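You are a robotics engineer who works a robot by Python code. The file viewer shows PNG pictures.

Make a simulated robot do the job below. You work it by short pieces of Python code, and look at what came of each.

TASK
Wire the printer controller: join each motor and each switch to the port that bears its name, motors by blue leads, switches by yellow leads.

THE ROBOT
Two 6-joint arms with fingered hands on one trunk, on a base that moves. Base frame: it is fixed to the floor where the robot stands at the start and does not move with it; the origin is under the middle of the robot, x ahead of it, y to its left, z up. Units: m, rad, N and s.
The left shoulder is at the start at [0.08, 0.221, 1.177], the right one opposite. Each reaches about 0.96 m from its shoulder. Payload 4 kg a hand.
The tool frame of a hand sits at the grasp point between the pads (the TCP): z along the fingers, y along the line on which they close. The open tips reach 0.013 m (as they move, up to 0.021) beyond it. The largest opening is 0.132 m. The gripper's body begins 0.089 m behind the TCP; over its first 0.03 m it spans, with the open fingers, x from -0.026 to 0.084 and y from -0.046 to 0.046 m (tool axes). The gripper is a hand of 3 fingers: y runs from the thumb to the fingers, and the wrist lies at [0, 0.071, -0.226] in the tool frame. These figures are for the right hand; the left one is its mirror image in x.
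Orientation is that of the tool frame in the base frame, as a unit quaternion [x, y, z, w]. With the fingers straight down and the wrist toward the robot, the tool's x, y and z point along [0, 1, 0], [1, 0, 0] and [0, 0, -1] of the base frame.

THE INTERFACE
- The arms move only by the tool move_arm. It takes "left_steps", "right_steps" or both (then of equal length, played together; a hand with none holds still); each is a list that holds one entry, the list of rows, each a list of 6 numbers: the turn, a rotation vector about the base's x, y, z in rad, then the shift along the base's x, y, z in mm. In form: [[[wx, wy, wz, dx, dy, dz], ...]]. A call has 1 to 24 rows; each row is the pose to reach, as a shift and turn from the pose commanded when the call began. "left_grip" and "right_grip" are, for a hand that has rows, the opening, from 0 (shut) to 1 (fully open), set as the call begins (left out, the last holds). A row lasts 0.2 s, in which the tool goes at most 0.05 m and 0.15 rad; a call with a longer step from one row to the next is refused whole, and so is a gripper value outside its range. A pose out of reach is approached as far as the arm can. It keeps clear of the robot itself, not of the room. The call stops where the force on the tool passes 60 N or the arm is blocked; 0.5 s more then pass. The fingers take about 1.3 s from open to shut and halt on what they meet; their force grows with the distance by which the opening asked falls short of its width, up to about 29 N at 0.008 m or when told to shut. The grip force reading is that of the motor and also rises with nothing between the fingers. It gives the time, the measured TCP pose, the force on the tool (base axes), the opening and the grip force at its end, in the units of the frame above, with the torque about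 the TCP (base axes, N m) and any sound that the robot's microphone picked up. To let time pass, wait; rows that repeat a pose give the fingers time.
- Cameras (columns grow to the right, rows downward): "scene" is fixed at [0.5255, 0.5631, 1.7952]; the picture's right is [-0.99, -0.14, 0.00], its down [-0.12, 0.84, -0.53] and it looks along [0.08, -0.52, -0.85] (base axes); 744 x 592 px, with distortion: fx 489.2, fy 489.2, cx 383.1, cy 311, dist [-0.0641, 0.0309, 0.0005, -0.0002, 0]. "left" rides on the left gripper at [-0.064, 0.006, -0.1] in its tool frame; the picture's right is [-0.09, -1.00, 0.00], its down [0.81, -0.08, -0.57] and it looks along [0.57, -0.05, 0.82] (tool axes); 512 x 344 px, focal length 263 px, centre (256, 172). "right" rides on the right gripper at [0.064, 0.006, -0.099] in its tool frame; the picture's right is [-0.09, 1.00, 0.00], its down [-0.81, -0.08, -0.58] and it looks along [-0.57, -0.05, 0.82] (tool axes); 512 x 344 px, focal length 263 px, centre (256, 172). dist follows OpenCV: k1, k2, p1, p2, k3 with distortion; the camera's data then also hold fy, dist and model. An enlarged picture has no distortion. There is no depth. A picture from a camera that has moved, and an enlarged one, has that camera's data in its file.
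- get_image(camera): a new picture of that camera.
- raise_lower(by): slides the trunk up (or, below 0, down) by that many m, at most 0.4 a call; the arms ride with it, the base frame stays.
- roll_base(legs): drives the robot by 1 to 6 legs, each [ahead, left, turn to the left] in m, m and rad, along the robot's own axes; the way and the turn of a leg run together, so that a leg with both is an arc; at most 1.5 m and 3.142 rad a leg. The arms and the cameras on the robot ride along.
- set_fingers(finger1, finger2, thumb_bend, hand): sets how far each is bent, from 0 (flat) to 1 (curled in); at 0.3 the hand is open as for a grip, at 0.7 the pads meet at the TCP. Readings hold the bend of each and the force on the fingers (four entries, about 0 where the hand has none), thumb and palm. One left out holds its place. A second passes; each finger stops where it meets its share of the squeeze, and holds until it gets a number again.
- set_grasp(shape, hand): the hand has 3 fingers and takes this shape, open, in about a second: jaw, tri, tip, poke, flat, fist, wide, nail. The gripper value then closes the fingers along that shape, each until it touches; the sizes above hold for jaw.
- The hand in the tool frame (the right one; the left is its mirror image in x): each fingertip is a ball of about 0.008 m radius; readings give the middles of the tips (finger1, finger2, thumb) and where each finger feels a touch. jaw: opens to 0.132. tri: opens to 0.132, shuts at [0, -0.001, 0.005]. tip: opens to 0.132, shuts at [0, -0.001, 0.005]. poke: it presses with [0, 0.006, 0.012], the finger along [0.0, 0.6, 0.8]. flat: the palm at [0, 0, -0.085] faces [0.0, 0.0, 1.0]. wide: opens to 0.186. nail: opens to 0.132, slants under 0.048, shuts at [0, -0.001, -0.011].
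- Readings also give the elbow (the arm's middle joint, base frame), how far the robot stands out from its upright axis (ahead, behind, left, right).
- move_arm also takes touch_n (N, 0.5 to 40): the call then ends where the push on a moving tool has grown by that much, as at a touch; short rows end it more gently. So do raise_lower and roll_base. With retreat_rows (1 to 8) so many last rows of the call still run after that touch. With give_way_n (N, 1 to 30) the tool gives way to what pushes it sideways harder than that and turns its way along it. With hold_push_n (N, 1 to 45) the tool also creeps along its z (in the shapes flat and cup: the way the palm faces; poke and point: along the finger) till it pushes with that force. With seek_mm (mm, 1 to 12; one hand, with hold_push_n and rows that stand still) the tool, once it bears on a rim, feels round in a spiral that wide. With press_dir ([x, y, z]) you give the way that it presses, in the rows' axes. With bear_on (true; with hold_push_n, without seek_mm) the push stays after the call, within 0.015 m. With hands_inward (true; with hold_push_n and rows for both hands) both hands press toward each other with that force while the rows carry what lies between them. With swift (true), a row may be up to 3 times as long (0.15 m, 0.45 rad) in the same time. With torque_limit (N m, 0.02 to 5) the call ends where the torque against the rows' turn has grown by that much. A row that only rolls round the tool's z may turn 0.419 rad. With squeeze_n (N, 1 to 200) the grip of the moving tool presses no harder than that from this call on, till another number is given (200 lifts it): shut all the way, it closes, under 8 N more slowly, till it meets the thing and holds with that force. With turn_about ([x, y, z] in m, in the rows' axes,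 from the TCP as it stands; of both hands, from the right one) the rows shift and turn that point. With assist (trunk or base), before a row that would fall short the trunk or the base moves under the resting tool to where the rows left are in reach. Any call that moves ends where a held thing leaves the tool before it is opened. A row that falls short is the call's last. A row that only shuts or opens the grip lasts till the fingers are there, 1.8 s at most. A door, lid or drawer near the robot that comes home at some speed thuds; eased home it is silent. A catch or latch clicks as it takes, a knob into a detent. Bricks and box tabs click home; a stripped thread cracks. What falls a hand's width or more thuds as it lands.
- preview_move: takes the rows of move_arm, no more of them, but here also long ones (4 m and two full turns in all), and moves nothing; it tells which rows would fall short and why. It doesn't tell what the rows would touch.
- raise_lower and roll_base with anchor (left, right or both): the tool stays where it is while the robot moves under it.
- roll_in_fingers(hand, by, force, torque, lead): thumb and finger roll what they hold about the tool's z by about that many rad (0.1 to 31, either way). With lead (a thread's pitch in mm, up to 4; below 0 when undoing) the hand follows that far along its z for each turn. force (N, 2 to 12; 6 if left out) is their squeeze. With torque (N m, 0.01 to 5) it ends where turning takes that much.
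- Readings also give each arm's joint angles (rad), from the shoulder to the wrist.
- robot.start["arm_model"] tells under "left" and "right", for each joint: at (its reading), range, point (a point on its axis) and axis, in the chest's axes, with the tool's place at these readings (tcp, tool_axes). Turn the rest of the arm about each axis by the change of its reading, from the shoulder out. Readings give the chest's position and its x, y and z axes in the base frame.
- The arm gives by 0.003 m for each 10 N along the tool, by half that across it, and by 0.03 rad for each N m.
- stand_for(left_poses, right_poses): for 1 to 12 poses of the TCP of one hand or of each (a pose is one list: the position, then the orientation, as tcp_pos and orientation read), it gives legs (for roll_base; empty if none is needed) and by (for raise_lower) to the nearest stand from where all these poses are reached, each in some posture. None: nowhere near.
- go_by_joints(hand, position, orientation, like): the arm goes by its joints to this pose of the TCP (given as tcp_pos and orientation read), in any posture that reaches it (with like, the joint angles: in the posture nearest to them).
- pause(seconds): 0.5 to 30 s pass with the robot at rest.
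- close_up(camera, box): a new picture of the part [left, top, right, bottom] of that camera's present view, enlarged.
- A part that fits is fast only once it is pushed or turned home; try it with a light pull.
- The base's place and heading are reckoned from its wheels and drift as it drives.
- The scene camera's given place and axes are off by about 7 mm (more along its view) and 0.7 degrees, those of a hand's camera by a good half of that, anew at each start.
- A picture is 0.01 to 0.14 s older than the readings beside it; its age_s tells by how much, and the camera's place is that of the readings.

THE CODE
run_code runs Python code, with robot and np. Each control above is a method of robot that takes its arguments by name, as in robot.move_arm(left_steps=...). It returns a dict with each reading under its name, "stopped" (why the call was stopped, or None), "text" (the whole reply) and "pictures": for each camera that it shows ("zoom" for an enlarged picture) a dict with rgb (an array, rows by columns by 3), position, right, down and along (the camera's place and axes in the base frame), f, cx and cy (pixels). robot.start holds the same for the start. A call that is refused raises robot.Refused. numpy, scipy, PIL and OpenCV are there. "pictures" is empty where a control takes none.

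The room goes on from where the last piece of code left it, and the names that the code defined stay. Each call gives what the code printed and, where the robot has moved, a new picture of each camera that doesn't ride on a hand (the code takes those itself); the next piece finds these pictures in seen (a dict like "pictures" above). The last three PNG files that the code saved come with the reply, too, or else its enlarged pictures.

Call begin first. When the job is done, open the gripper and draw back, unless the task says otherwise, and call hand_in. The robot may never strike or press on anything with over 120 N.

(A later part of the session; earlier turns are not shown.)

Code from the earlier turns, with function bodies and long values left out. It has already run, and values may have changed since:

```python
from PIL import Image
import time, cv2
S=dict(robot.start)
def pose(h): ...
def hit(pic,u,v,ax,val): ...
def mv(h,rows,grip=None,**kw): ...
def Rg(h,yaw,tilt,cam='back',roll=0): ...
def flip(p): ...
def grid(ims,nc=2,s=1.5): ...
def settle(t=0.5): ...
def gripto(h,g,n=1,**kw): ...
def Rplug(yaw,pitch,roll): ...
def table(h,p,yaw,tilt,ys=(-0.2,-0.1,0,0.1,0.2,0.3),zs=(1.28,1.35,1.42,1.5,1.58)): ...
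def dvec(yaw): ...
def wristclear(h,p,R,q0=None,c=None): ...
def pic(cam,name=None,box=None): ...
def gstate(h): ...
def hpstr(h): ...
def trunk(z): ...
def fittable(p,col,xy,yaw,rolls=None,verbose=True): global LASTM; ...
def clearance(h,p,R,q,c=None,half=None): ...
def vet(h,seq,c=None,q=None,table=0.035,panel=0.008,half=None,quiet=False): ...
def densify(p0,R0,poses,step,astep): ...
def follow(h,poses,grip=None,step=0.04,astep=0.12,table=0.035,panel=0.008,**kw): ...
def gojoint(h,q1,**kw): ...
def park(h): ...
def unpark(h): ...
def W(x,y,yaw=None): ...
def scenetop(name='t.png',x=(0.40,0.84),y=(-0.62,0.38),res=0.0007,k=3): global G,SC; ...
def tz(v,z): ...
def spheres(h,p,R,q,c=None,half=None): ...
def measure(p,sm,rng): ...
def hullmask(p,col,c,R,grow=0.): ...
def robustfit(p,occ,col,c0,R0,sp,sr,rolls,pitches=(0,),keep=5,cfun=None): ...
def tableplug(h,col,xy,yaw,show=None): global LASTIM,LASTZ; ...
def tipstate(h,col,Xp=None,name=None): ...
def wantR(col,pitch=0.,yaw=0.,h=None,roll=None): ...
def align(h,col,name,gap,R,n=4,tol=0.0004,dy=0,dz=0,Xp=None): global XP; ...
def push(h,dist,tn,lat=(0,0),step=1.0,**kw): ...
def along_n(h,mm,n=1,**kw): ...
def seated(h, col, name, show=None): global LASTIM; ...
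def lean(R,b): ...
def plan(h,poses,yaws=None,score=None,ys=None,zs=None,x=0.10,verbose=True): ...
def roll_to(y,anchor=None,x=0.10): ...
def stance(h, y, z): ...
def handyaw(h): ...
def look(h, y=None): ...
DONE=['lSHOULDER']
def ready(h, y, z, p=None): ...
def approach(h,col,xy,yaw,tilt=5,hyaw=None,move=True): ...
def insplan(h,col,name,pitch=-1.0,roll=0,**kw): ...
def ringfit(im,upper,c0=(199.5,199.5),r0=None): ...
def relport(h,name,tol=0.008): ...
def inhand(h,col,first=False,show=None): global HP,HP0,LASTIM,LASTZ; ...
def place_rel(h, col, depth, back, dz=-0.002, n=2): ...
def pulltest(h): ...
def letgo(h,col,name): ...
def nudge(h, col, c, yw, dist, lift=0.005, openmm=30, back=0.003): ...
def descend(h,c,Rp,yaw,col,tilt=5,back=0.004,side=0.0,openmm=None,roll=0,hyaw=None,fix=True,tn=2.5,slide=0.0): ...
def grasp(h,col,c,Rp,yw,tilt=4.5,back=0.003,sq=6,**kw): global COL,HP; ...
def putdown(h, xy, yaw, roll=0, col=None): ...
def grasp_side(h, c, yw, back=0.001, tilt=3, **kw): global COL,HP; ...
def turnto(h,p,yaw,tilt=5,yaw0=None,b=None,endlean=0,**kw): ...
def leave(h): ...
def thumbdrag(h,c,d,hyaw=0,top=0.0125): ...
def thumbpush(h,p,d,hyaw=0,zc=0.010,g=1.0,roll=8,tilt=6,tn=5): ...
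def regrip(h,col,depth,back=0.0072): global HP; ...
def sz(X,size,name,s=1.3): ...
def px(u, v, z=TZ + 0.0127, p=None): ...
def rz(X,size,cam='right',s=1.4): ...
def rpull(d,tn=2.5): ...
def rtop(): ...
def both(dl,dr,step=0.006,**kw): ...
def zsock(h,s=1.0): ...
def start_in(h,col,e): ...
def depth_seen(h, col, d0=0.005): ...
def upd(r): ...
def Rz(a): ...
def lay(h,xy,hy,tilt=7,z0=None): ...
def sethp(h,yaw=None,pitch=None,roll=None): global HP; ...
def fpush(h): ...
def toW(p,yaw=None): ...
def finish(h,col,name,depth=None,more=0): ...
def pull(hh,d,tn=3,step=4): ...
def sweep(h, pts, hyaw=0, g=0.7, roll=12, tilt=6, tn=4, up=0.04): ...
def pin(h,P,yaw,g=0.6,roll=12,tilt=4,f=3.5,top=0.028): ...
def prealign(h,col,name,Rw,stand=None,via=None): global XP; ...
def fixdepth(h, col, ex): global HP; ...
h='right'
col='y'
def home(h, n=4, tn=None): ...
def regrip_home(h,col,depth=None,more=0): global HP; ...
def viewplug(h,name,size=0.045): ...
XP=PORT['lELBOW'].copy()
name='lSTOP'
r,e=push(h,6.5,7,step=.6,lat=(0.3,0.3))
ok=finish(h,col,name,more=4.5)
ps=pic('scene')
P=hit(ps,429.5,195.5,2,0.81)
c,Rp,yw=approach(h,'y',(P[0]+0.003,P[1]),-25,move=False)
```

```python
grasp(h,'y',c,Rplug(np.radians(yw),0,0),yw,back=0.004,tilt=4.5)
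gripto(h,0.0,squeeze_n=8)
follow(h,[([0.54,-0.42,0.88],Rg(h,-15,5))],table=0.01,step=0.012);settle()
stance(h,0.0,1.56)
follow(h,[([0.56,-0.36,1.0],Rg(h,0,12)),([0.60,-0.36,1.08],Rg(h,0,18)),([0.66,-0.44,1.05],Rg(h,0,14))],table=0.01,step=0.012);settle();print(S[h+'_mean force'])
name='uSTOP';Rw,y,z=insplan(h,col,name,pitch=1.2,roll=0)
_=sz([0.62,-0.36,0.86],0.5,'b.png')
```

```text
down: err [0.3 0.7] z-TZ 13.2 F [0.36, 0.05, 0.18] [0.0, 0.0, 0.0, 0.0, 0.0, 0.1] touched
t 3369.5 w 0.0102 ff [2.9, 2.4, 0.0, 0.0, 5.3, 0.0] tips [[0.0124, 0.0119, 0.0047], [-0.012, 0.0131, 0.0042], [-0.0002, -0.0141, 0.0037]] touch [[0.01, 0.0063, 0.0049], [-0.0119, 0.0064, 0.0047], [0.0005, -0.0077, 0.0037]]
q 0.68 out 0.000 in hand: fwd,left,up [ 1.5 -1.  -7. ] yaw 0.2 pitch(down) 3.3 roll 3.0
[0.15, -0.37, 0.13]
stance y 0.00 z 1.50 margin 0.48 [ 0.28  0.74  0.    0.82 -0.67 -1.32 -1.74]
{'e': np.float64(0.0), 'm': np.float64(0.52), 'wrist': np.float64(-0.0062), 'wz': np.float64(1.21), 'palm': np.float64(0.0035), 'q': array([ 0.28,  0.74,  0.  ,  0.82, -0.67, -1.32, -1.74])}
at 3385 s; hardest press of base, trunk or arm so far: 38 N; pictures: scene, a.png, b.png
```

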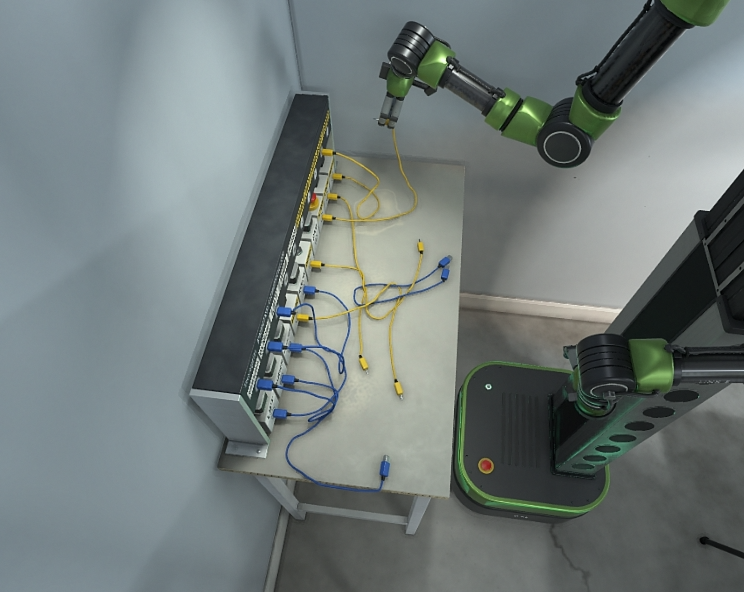

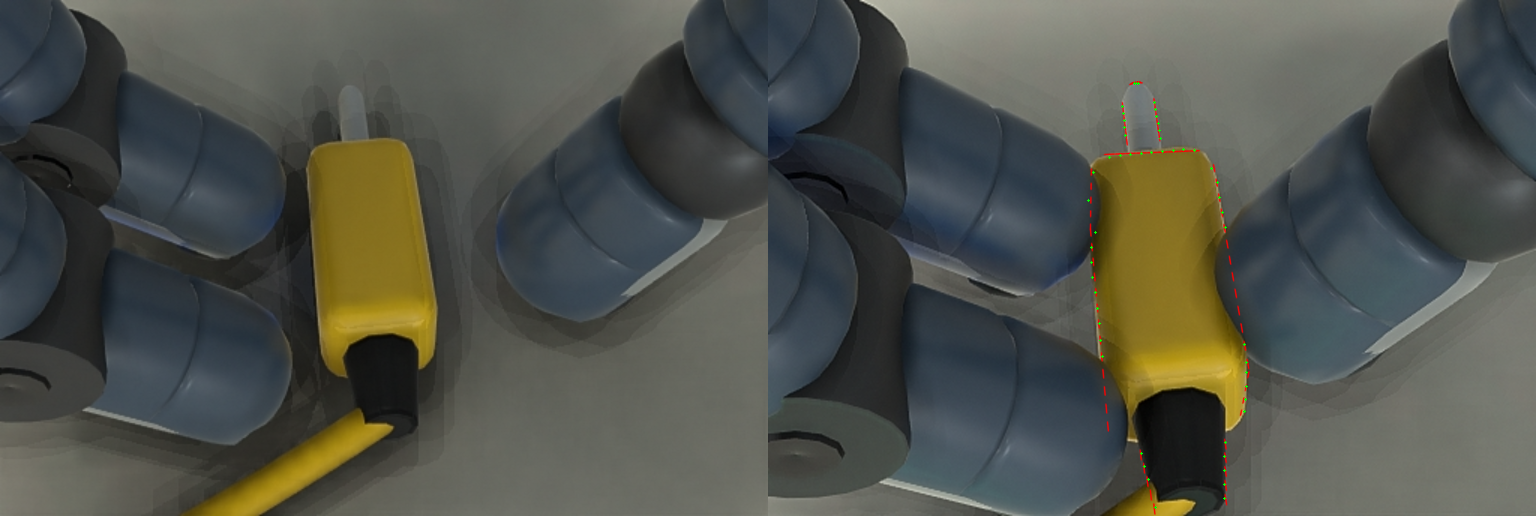

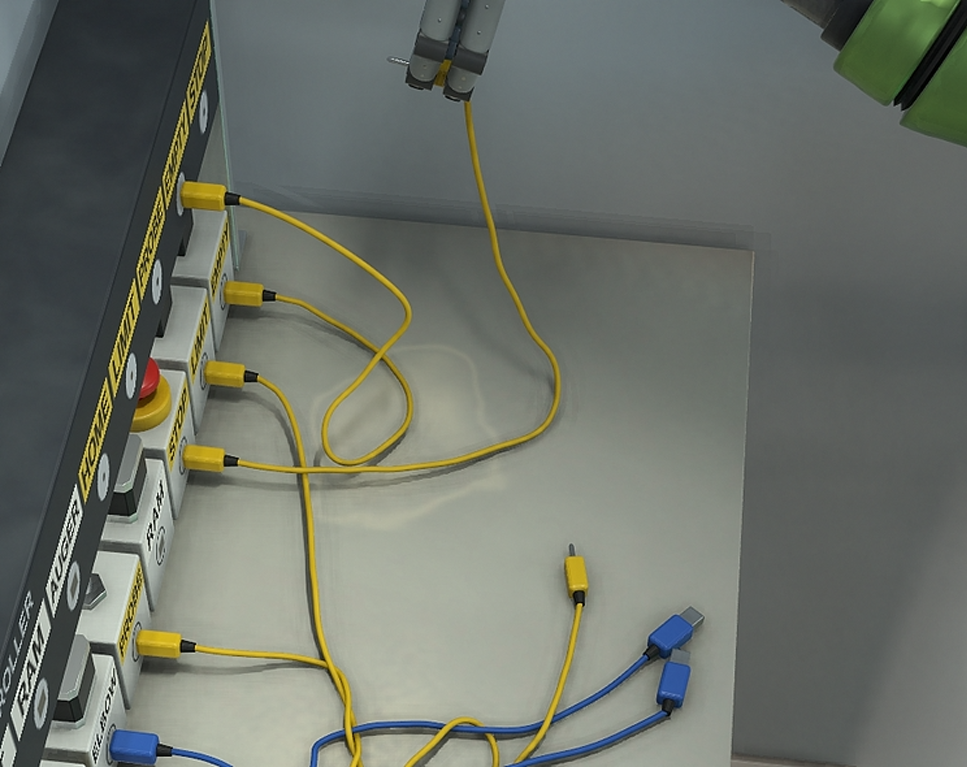

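```python
inhand(h,col);Rw,y,z=insplan(h,col,name,pitch=1.5,roll=0,ys=[-0.08])
follow(h,[([0.70,-0.455,1.0],Rg(h,0,10))],step=0.012);stance(h,y,z)
e,Rw=prealign(h,col,name,Rw,via=[(0.06,0,0.0),(0.035,0,0)])
Image.fromarray(grid([cv2.resize(flip(pic(h))['rgb'],None,fx=1.5,fy=1.5),zsock(h,1.5)],2,1)).save('a.png')
```

```text
q 0.76 out 0.000 in hand: fwd,left,up [ 2.2 -1.3 -7.1] yaw -1.2 pitch(down) 3.1 roll 4.9
stance y -0.08 z 1.56 margin 0.41 [ 0.15  0.7   0.    0.71 -0.71 -1.27 -1.56]
{'e': np.float64(0.0001), 'm': np.float64(0.41), 'wrist': np.float64(0.0041), 'wz': np.float64(1.21), 'palm': np.float64(0.0045), 'q': array([ 0.15,  0.7 ,  0.  ,  0.71, -0.71, -1.27, -1.56])}
loc 3 ports; d [-0.0002  0.0009  0.0008  0.0004 -0.0007 -0.0016 -0.0012] med res mm 0.01
q 0.78 out 0.012 in hand: fwd,left,up [ 2.4 -1.2 -7. ] yaw -0.6 pitch(down) 2.7 roll 3.1
q 0.65 out 0.000 in hand: fwd,left,up [ 2.1 -1.1 -7.1] yaw -0.4 pitch(down) 5.1 roll 2.9
  seen [ 0.4 -1.7  0.7] tip rel [-16.1   0.6  -1. ] ypr [0.4 0.8 4.5]
  seen [ 0.2 -1.9  1.3] tip rel [-11.4  -0.2   0.4] ypr [-0.2 -1.2  5.3]
q 0.73 out 0.000 in hand: fwd,left,up [ 1.9 -1.1 -6.9] yaw -0.3 pitch(down) 5.3 roll -1.7
  seen [ 0.2 -1.9  1.3] tip rel [-11.6  -0.2   0.5] ypr [-0.1 -0.9  0.7]
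  seen [ 0.1 -1.2  0.5] tip rel [-11.6  -0.6  -0. ] ypr [-0.2 -1.7  4.8]
at 3399 s; hardest press of base, trunk or arm so far: 38 N; pictures: scene, a.png
```

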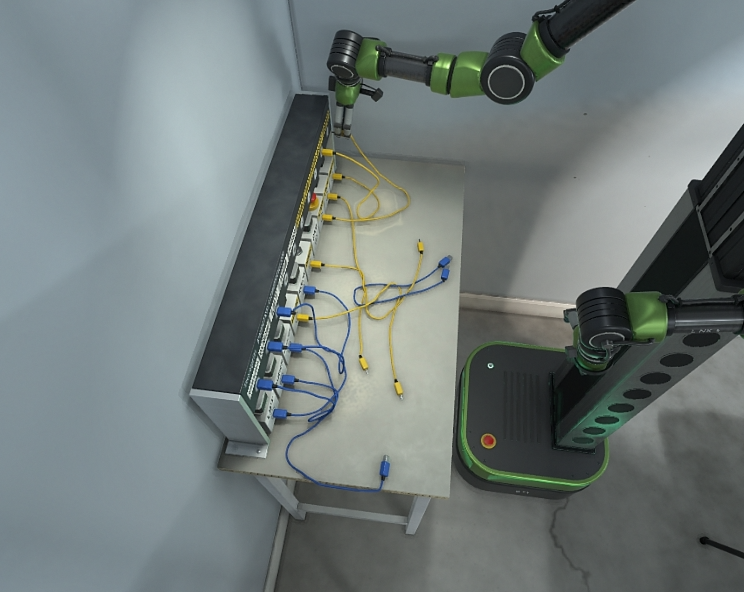

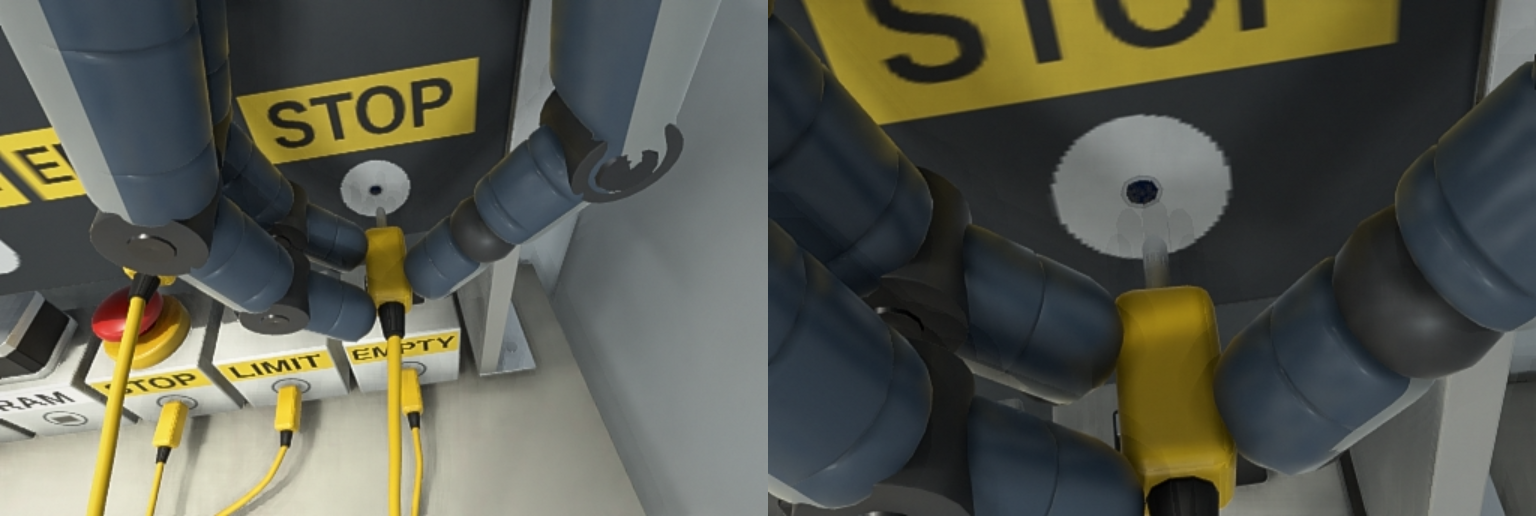

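```python
e=start_in(h,col,e)
print(e,depth_seen(h,col))
Image.fromarray(zsock(h,1.5)).save('a.png')
```

```text
push stop [] tip [3.7 1.1 1.2] F [-1.23, 0.04, -0.34] ff [3.3, 2.3, 0.1, 0.0, 5.6, 0.0] w 0.0109 touch [[0.0088, 0.006, 0.0048], [-0.0114, 0.0064, 0.004], [0.0003, -0.0067, 0.004]]
push stop [] tip [ 8.8 -0.9 -0.2] F [-4.07, -0.3, 0.34] ff [5.7, 4.1, 0.0, 0.0, 9.5, 0.0] w 0.0112 touch [[0.0096, 0.0062, 0.0053], [-0.0121, 0.0058, 0.0041], [0.0001, -0.0063, 0.0043]]
[ 0.0088 -0.0009 -0.0002] (np.int64(6), 0.0085)
at 3409 s; hardest press of base, trunk or arm so far: 38 N; pictures: scene, a.png
```

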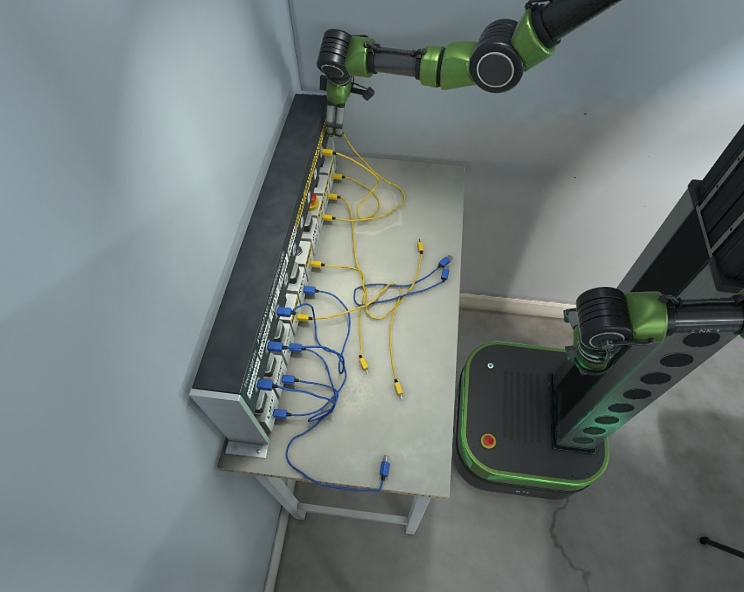

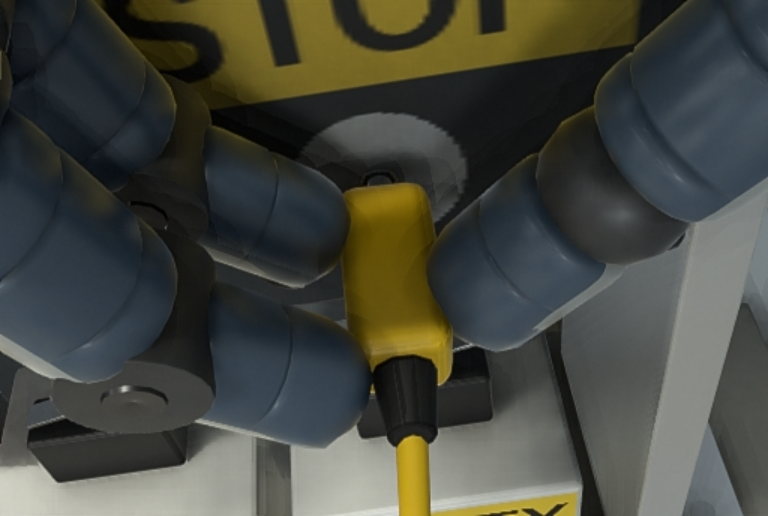

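```python
ok=finish(h,col,name,more=1.5);print(ok,DONE)
if ok:
    follow(h,[([0.66,-0.40,1.05],Rg(h,0,20))],table=0.02,panel=0.0);park(h)
    scenetop('top.png',x=(0.40,0.84),y=(-0.58,0.38),res=0.0006)
```

```text
depth after opening 6 0.008
t 3416.3 w 0.0079 ff [8.9, 8.9, 0.1, 0.0, 20.7, 0.0] tips [[0.0116, 0.0084, 0.0044], [-0.0115, 0.0128, 0.0049], [0.0006, -0.0124, 0.0036]] touch [[0.0111, 0.0035, 0.0042], [-0.0104, 0.0067, 0.0037], [-0.0008, -0.0061, 0.0037]]
  SOUND (3420.8, 'heard: snap')
push full ['heard: snap'] tip [13.5  1.5 -2.5] F [-13.32, -3.03, 1.11] ff [9.4, 9.1, 0.0, 0.1, 22.6, 0.0] w 0.0086 touch [[0.0112, 0.0041, 0.0043], [-0.0112, 0.007, 0.0038], [-0.0003, -0.0065, 0.0046]]
snap True (np.int64(6), 0.013000000000000001)
pull [-9.2, -5.0, -2.0, 1.1, 2.6]
True ['lSHOULDER', 'lEMPTY', 'lAUGER', 'lLIFT', 'uLIFT', 'uSHOULDER', 'uELBOW', 'lELBOW', 'lHOME', 'lPROBE', 'lLIMIT', 'uEMPTY', 'lSTOP', 'uSTOP']
at 3441 s; hardest press of base, trunk or arm so far: 38 N; pictures: scene, a.png, top.png
```

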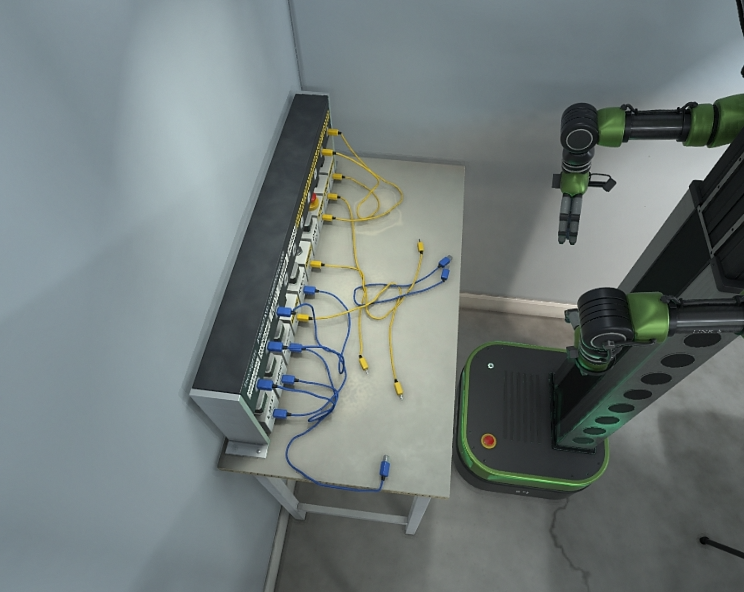

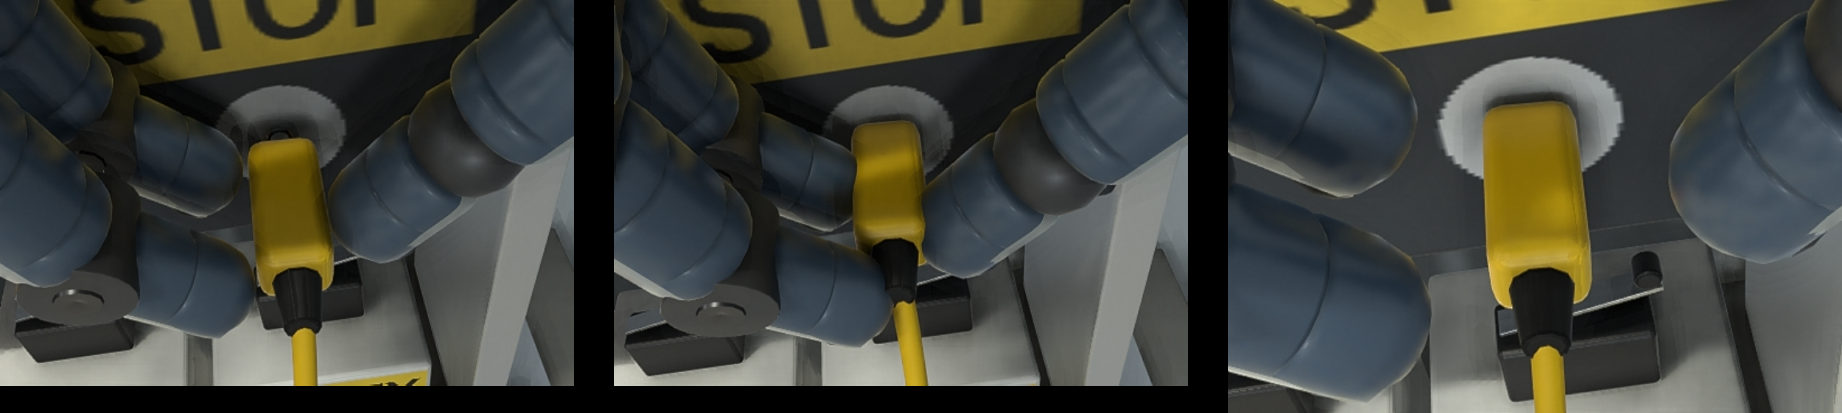

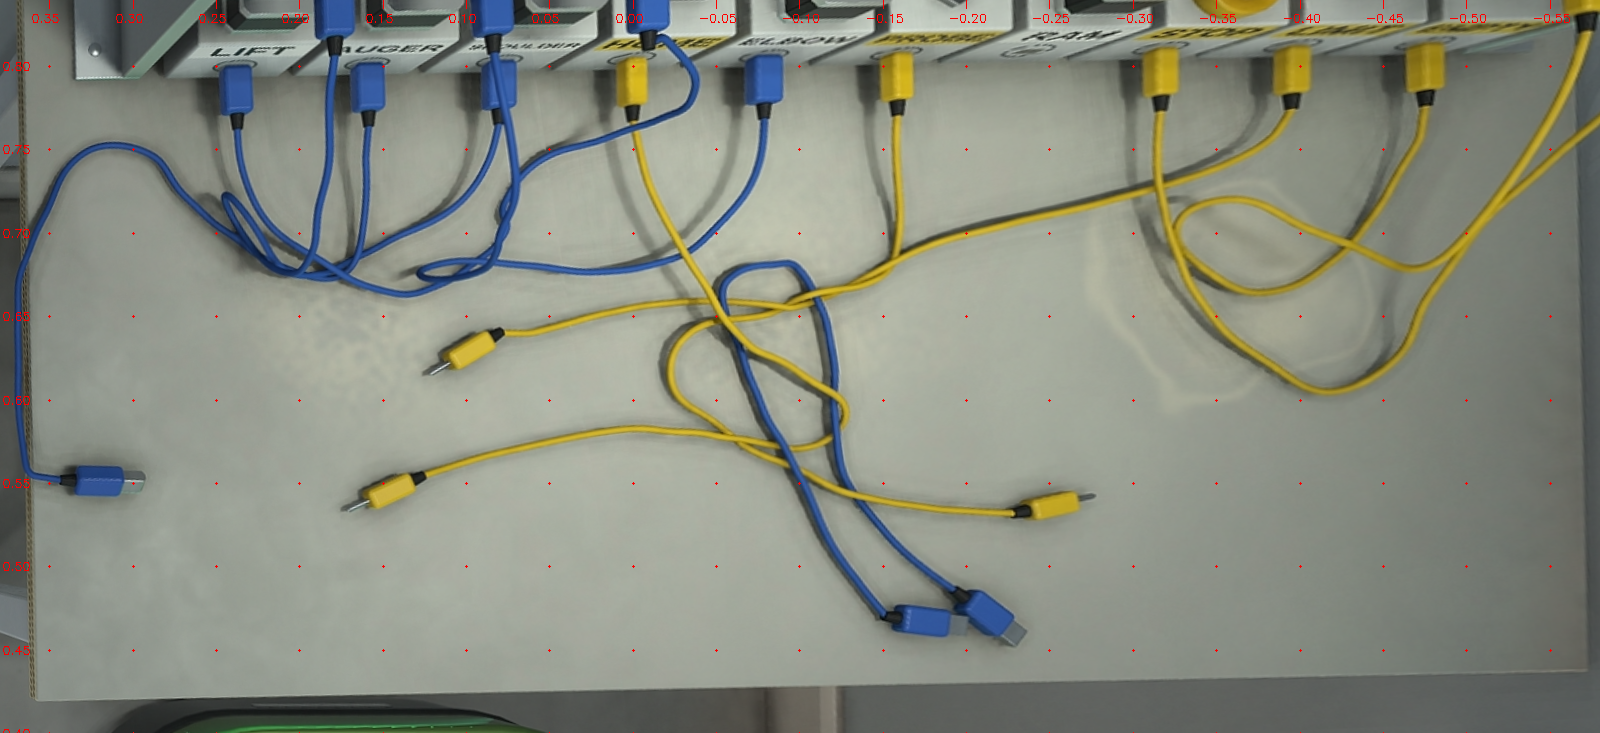

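```python
scenetop('top.png',x=(0.50,0.73),y=(-0.22,0.04),res=0.0002,k=2)
_=sz([0.655,-0.09,0.81],0.15,'b.png',1.6)
```

```text
at 3441 s; hardest press of base, trunk or arm so far: 38 N; pictures: top.png, b.png
```

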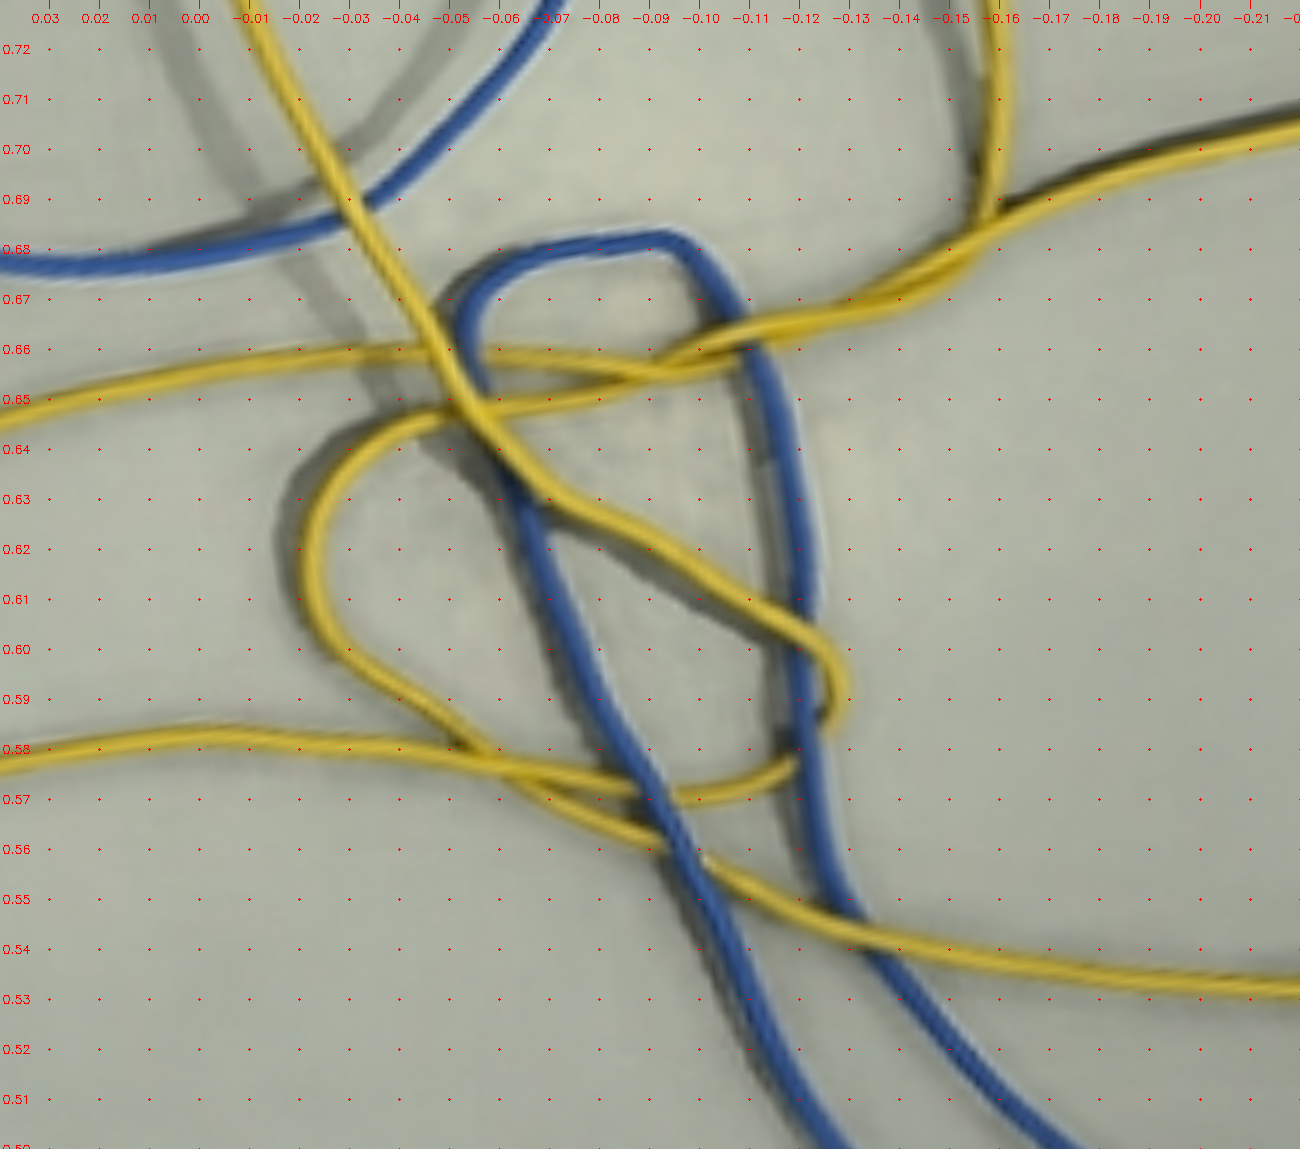

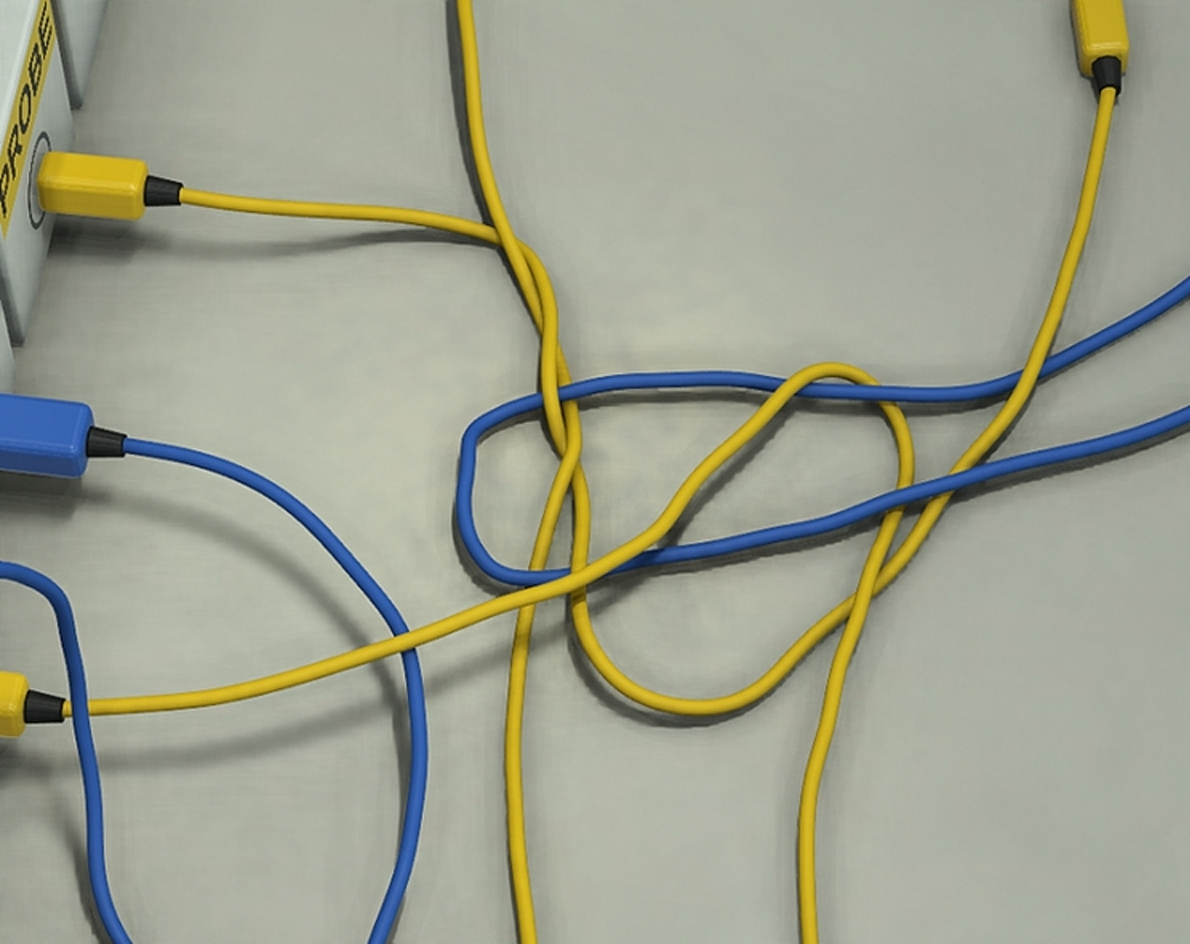

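```python
h='right'
ready(h,0.14,1.56);trunk(1.55)
def WP(pts): return [tuple(W(x,y))+(z,) for x,y,z in pts]
follow(h,[([0.60,0.05,0.95],Rg(h,0,10))])
sweep(h,WP([(0.603,0.035,0.0095),(0.55,0.03,0.0095),(0.485,0.025,0.0095),(0.49,0.03,0.012)]),hyaw=0,g=0.6)
follow(h,[([0.51,-0.10,0.90],Rg(h,0,6))])
sweep(h,WP([(0.497,-0.151,0.0095),(0.495,-0.11,0.0095),(0.493,-0.085,0.0095),(0.493,-0.09,0.012)]),hyaw=0,g=0.6)
follow(h,[([0.50,-0.33,0.98],Rg(h,0,12))])
scenetop('top.png',x=(0.40,0.84),y=(-0.45,0.38),res=0.0006)
```

```text
loc 5 ports; d [ 0.0014 -0.0019 -0.0024  0.0006  0.0006 -0.0003 -0.0007] med res mm 0.008
thumb [613.4  29.6   8.3] [0.12, 0.04, 1.0] 
thumb [561.   25.3   9.9] [-0.31, -0.62, 0.13] 
thumb [494.8  19.5  10.9] [2.15, 0.36, 3.38] 
thumb [498.9  25.1  11.4] [0.05, -0.63, 0.57] 
thumb [ 504.2 -155.7    8.1] [-0.09, -0.19, 0.46] 
thumb [ 507.  -115.2   10.1] [-0.14, 0.03, 0.09] 
thumb [502.7 -89.7   8.8] [-0.29, -0.13, -0.14] 
thumb [501.  -95.3  10.6] [0.35, 0.25, 0.11]
at 3498 s; hardest press of base, trunk or arm so far: 38 N; pictures: scene, top.png
```

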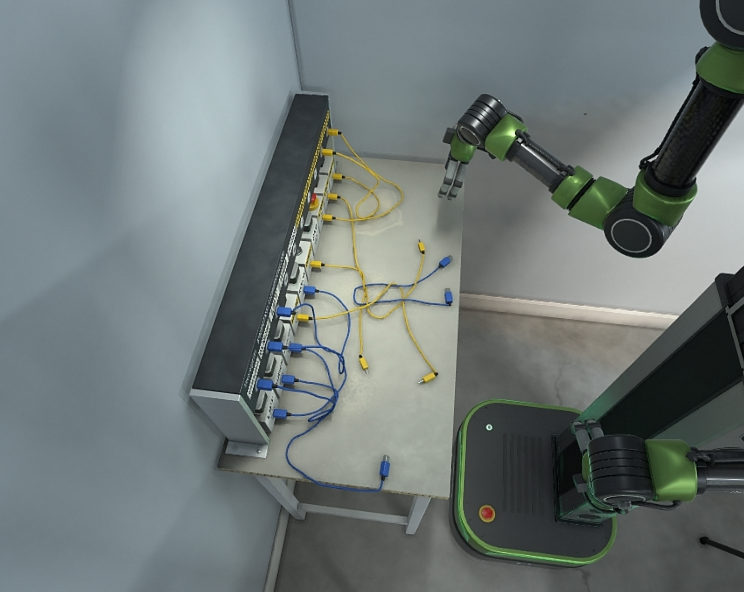

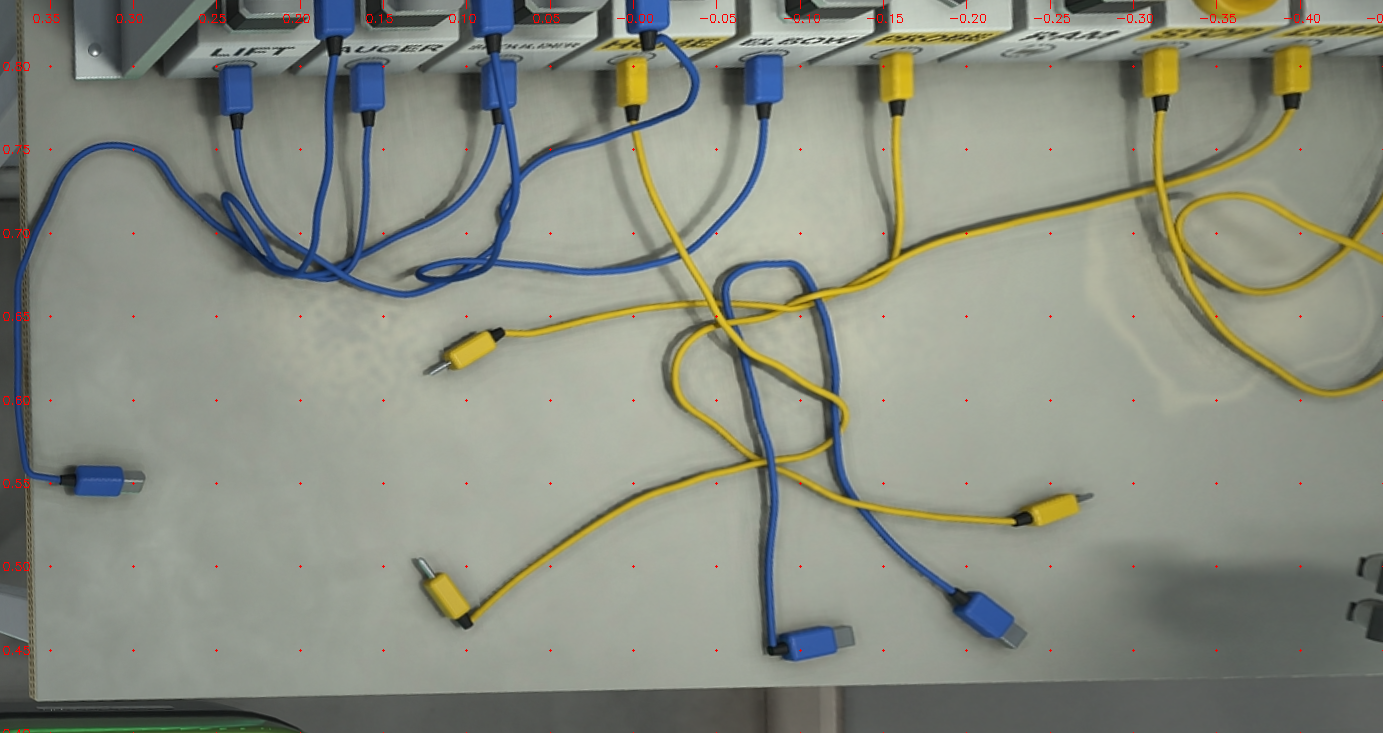

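```python
xy,yw=W(0.455,-0.107,-80)
for z in (0.815,0.855):
    table('right',np.r_[xy,z],yw,5,ys=(-0.1,0,0.1,0.2,0.3,0.4),zs=(1.54,1.58))
    table('left',np.r_[xy,z],yw,5,ys=(-0.21,-0.1,0,0.1),zs=(1.46,1.54,1.58))
table('left',np.r_[0.60,0.13,0.815],30,5,ys=(-0.21,-0.1,0,0.1),zs=(1.46,1.54,1.58))
table('left',np.r_[0.60,0.13,0.815],-20,5,ys=(-0.21,-0.1,0,0.1),zs=(1.46,1.54,1.58))
table('left',np.r_[0.55,-0.255,0.815],-68,5,ys=(-0.21,-0.1,0,0.1),zs=(1.46,1.54,1.58))
table('left',np.r_[0.48,-0.21,0.815],-128,5,ys=(-0.21,-0.1,0,0.1),zs=(1.46,1.54,1.58))
```

```text
right [ 0.464 -0.112  0.815] -80.12572150662426 5   y: (-0.1, 0, 0.1, 0.2, 0.3, 0.4)
1.54  0.08  0.01  0.01  0.06  0.17  0.30
1.58  0.25  0.15  0.14  0.19  0.30  0.44
left [ 0.464 -0.112  0.815] -80.12572150662426 5   y: (-0.21, -0.1, 0, 0.1)
1.46  0.69  0.83  0.78  0.76
1.54  0.59  0.79  0.88  0.49
1.58  0.49  0.69  0.70 -0.01
right [ 0.464 -0.112  0.855] -80.12572150662426 5   y: (-0.1, 0, 0.1, 0.2, 0.3, 0.4)
1.54    -     -     -     -   0.05  0.18
1.58  0.08  0.01  0.01  0.06  0.17  0.30
left [ 0.464 -0.112  0.855] -80.12572150662426 5   y: (-0.21, -0.1, 0, 0.1)
1.46  0.57  0.71  0.69  0.67
1.54  0.69  0.88  0.88  0.72
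1.58  0.59  0.79  0.88  0.49
left [0.6   0.13  0.815] 30 5   y: (-0.21, -0.1, 0, 0.1)
1.46  0.29  0.14  0.05  0.02
1.54  0.50  0.37  0.30  0.12
1.58  0.39  0.38  0.13    - 
left [0.6   0.13  0.815] -20 5   y: (-0.21, -0.1, 0, 0.1)
1.46  0.84  0.66  0.51  0.41
1.54  0.82  0.85  0.71  0.61
1.58  0.71  0.72  0.60  0.30
left [ 0.55  -0.255  0.815] -68 5   y: (-0.21, -0.1, 0, 0.1)
1.46  0.81  0.77  0.29    - 
1.54  0.84  0.41    -     - 
1.58  0.62    -     -     - 
left [ 0.48  -0.21   0.815] -128 5   y: (-0.21, -0.1, 0, 0.1)
1.46    -   0.05  0.26  0.46
1.54    -   0.07  0.36    - 
1.58    -   0.08  0.20    -
at 3498 s; hardest press of base, trunk or arm so far: 38 N; pictures: none, as the robot has not moved
```

```python
for p_,y_ in (([0.464,-0.112,0.835],-80),([0.47,-0.10,0.87],-110),([0.48,-0.06,0.88],-150),([0.50,0.0,0.88],-190),([0.55,0.09,0.87],-230),([0.595,0.13,0.85],-245),([0.595,0.13,0.815],-245),([0.595,0.13,0.815],-230)):
    table('right',np.array(p_),y_,5,ys=(0.1,0.2,0.3,0.35,0.4),zs=(1.5,1.54,1.58))
```

```text
right [ 0.464 -0.112  0.835] -80 5   y: (0.1, 0.2, 0.3, 0.35, 0.4)
1.5    -     -     -   0.06  0.13
1.54    -   0.00  0.11  0.17  0.24
1.58  0.07  0.13  0.23  0.30  0.38
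right [ 0.47 -0.1   0.87] -110 5   y: (0.1, 0.2, 0.3, 0.35, 0.4)
1.5    -     -     -     -     - 
1.54    -     -     -     -     - 
1.58    -     -     -   0.04  0.10
right [ 0.48 -0.06  0.88] -150 5   y: (0.1, 0.2, 0.3, 0.35, 0.4)
1.5  0.02    -     -     -     - 
1.54  0.11    -     -     -     - 
1.58  0.22  0.08  0.01  0.00  0.02
right [0.5  0.   0.88] -190 5   y: (0.1, 0.2, 0.3, 0.35, 0.4)
1.5  0.53  0.34  0.16  0.10  0.04
1.54  0.62  0.43  0.26  0.19  0.14
1.58  0.71  0.52  0.35  0.29  0.25
right [0.55 0.09 0.87] -230 5   y: (0.1, 0.2, 0.3, 0.35, 0.4)
1.5  0.19  0.49  0.78  0.72  0.64
1.54  0.24  0.56  0.85  0.81  0.73
1.58  0.30  0.64  0.87  0.90  0.82
right [0.595 0.13  0.85 ] -245 5   y: (0.1, 0.2, 0.3, 0.35, 0.4)
1.5    -   0.07  0.40  0.55  0.68
1.54    -   0.11  0.46  0.62  0.76
1.58    -   0.17  0.55  0.65  0.72
right [0.595 0.13  0.815] -245 5   y: (0.1, 0.2, 0.3, 0.35, 0.4)
1.5    -   0.11  0.45  0.61  0.75
1.54    -   0.16  0.53  0.66  0.73
1.58    -   0.24  0.47  0.55  0.62
right [0.595 0.13  0.815] -230 5   y: (0.1, 0.2, 0.3, 0.35, 0.4)
1.5  0.22  0.50  0.77  0.90  0.86
1.54  0.29  0.59  0.74  0.82  0.89
1.58  0.32  0.47  0.63  0.71  0.68
at 3498 s; hardest press of base, trunk or arm so far: 38 N; pictures: none, as the robot has not moved
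```

```python
follow(h,[([0.55,-0.1,1.0],Rg(h,0,18))]);trunk(1.58)
roll_to(0.36);follow(h,[([0.64,-0.05,1.03],Rg(h,0,28))],grip=1.0);look(h);gripto(h,0.36)
xy,yw=W(0.455,-0.107,-80)
turnto(h,np.r_[xy,0.88],yw,5)
follow(h,[(np.r_[xy,0.855]-0.003*dvec(yw),Rg(h,yw,5))],table=0.02,panel=0.003);settle()
c,Rp,yw=tableplug(h,'b',xy,yw)
Image.fromarray(grid([cv2.resize(flip(pic(h))['rgb'],None,fx=1.5,fy=1.5),LASTIM],2,1)).save('a.png')
```

```text
loc 5 ports; d [ 0.0009  0.0008  0.0007 -0.0002  0.0003  0.0003  0.0007] med res mm 0.014
table fit q 0.58 out 0.000 [ 0.4651 -0.1094  0.8091] yaw,pitch(down),roll [-78.7   2.    1.4]
at 3513 s; hardest press of base, trunk or arm so far: 38 N; pictures: scene, a.png
```

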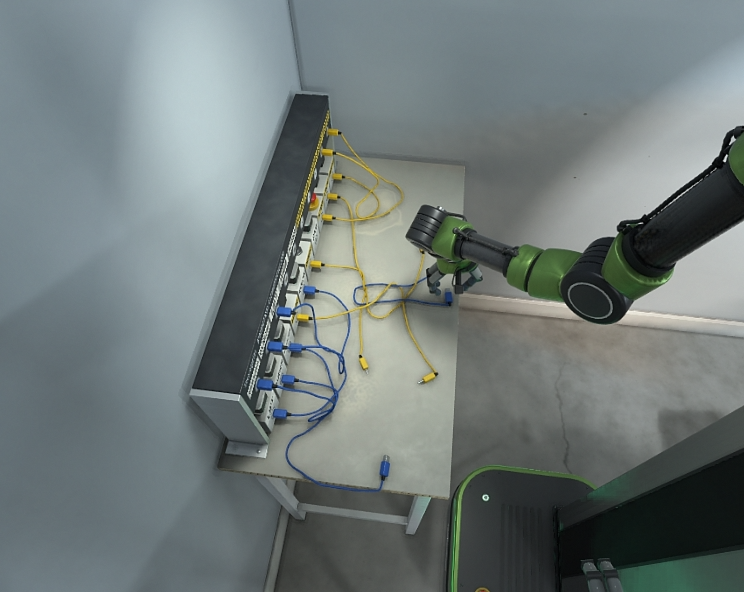

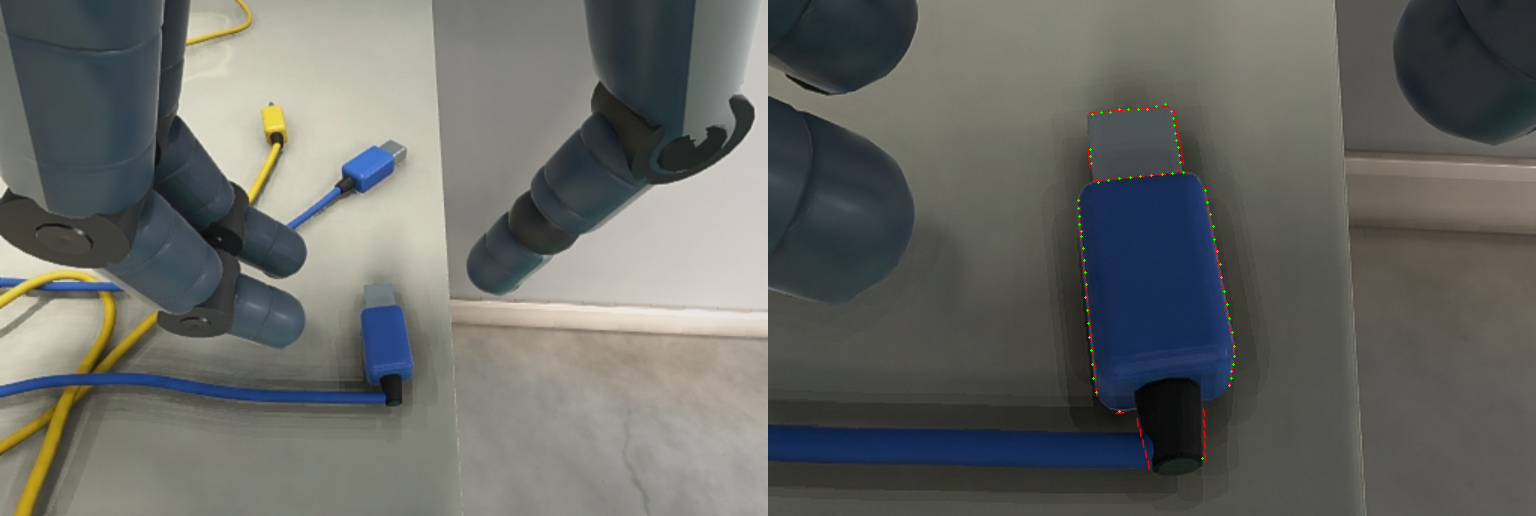

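```python
col='b'
grasp(h,'b',c,Rplug(np.radians(yw),0,0),yw,back=0.001,tilt=4.5)
print(S[h+'_mean force'])
```

```text
down: err [-1.  -0.1] z-TZ 14.8 F [0.41, -0.61, 1.82] [0.1, 0.0, 0.1, 0.1, 0.0, 0.0] touched
t 3526.3 w 0.0152 ff [2.5, 2.4, 0.0, 0.1, 4.7, 0.1] tips [[0.0123, 0.0118, 0.0051], [-0.0124, 0.0136, 0.0051], [-0.0007, -0.0176, 0.003]] touch [[0.011, 0.0047, 0.0045], [-0.0121, 0.0072, 0.0052], [0.0004, -0.0107, 0.0043]]
q 0.74 out 0.011 in hand: fwd,left,up [-0.6 -2.8 -8.5] yaw 5.1 pitch(down) 3.0 roll -1.9
[0.19, 0.28, -0.39]
at 3526 s; hardest press of base, trunk or arm so far: 38 N; pictures: scene, a.png
```

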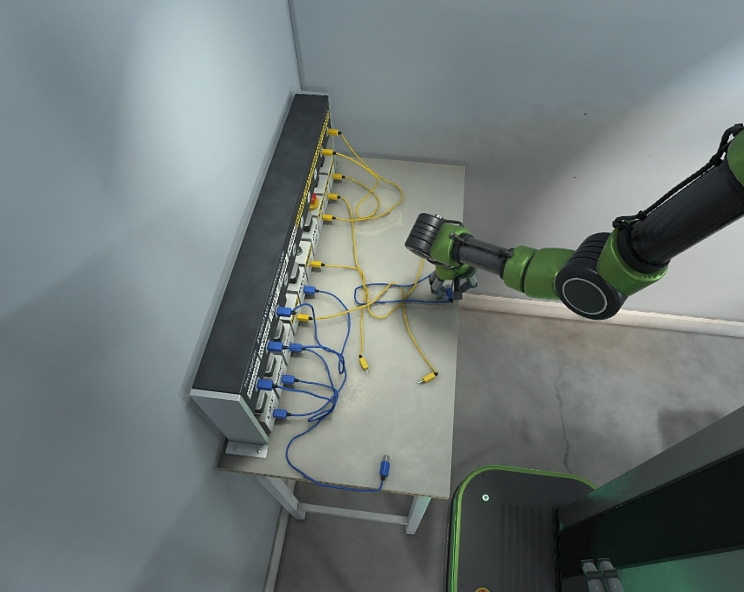

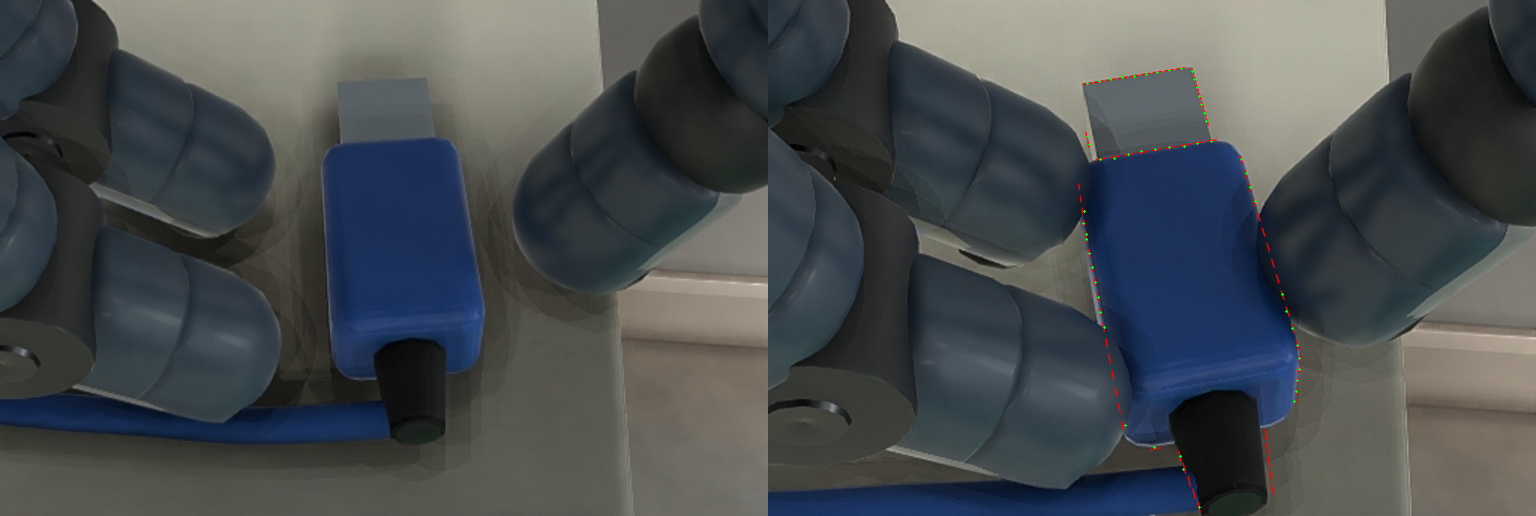

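```python
gripto(h,0.0,squeeze_n=8)
def tw(x,y,z): return np.r_[W(x,y),z]
turnto(h,tw(0.46,-0.09,0.865),-95,5,table=0.012,step=0.012,astep=0.08)
turnto(h,tw(0.48,0.0,0.885),-180,5,table=0.012,step=0.012,astep=0.08);settle();print(S[h+'_mean force'])
turnto(h,tw(0.55,0.115,0.875),-235,5,table=0.012,step=0.012,astep=0.08);settle();print(S[h+'_mean force'],handyaw(h))
Image.fromarray(cv2.resize(flip(pic(h))['rgb'],None,fx=1.5,fy=1.5)).save('a.png');_=sz([0.58,0.0,0.82],0.4,'b.png')
```

```text
[-0.01, -0.05, -0.2]
[-0.12, -0.19, -0.5] -234.96920690732242
at 3539 s; hardest press of base, trunk or arm so far: 38 N; pictures: scene, a.png, b.png
```

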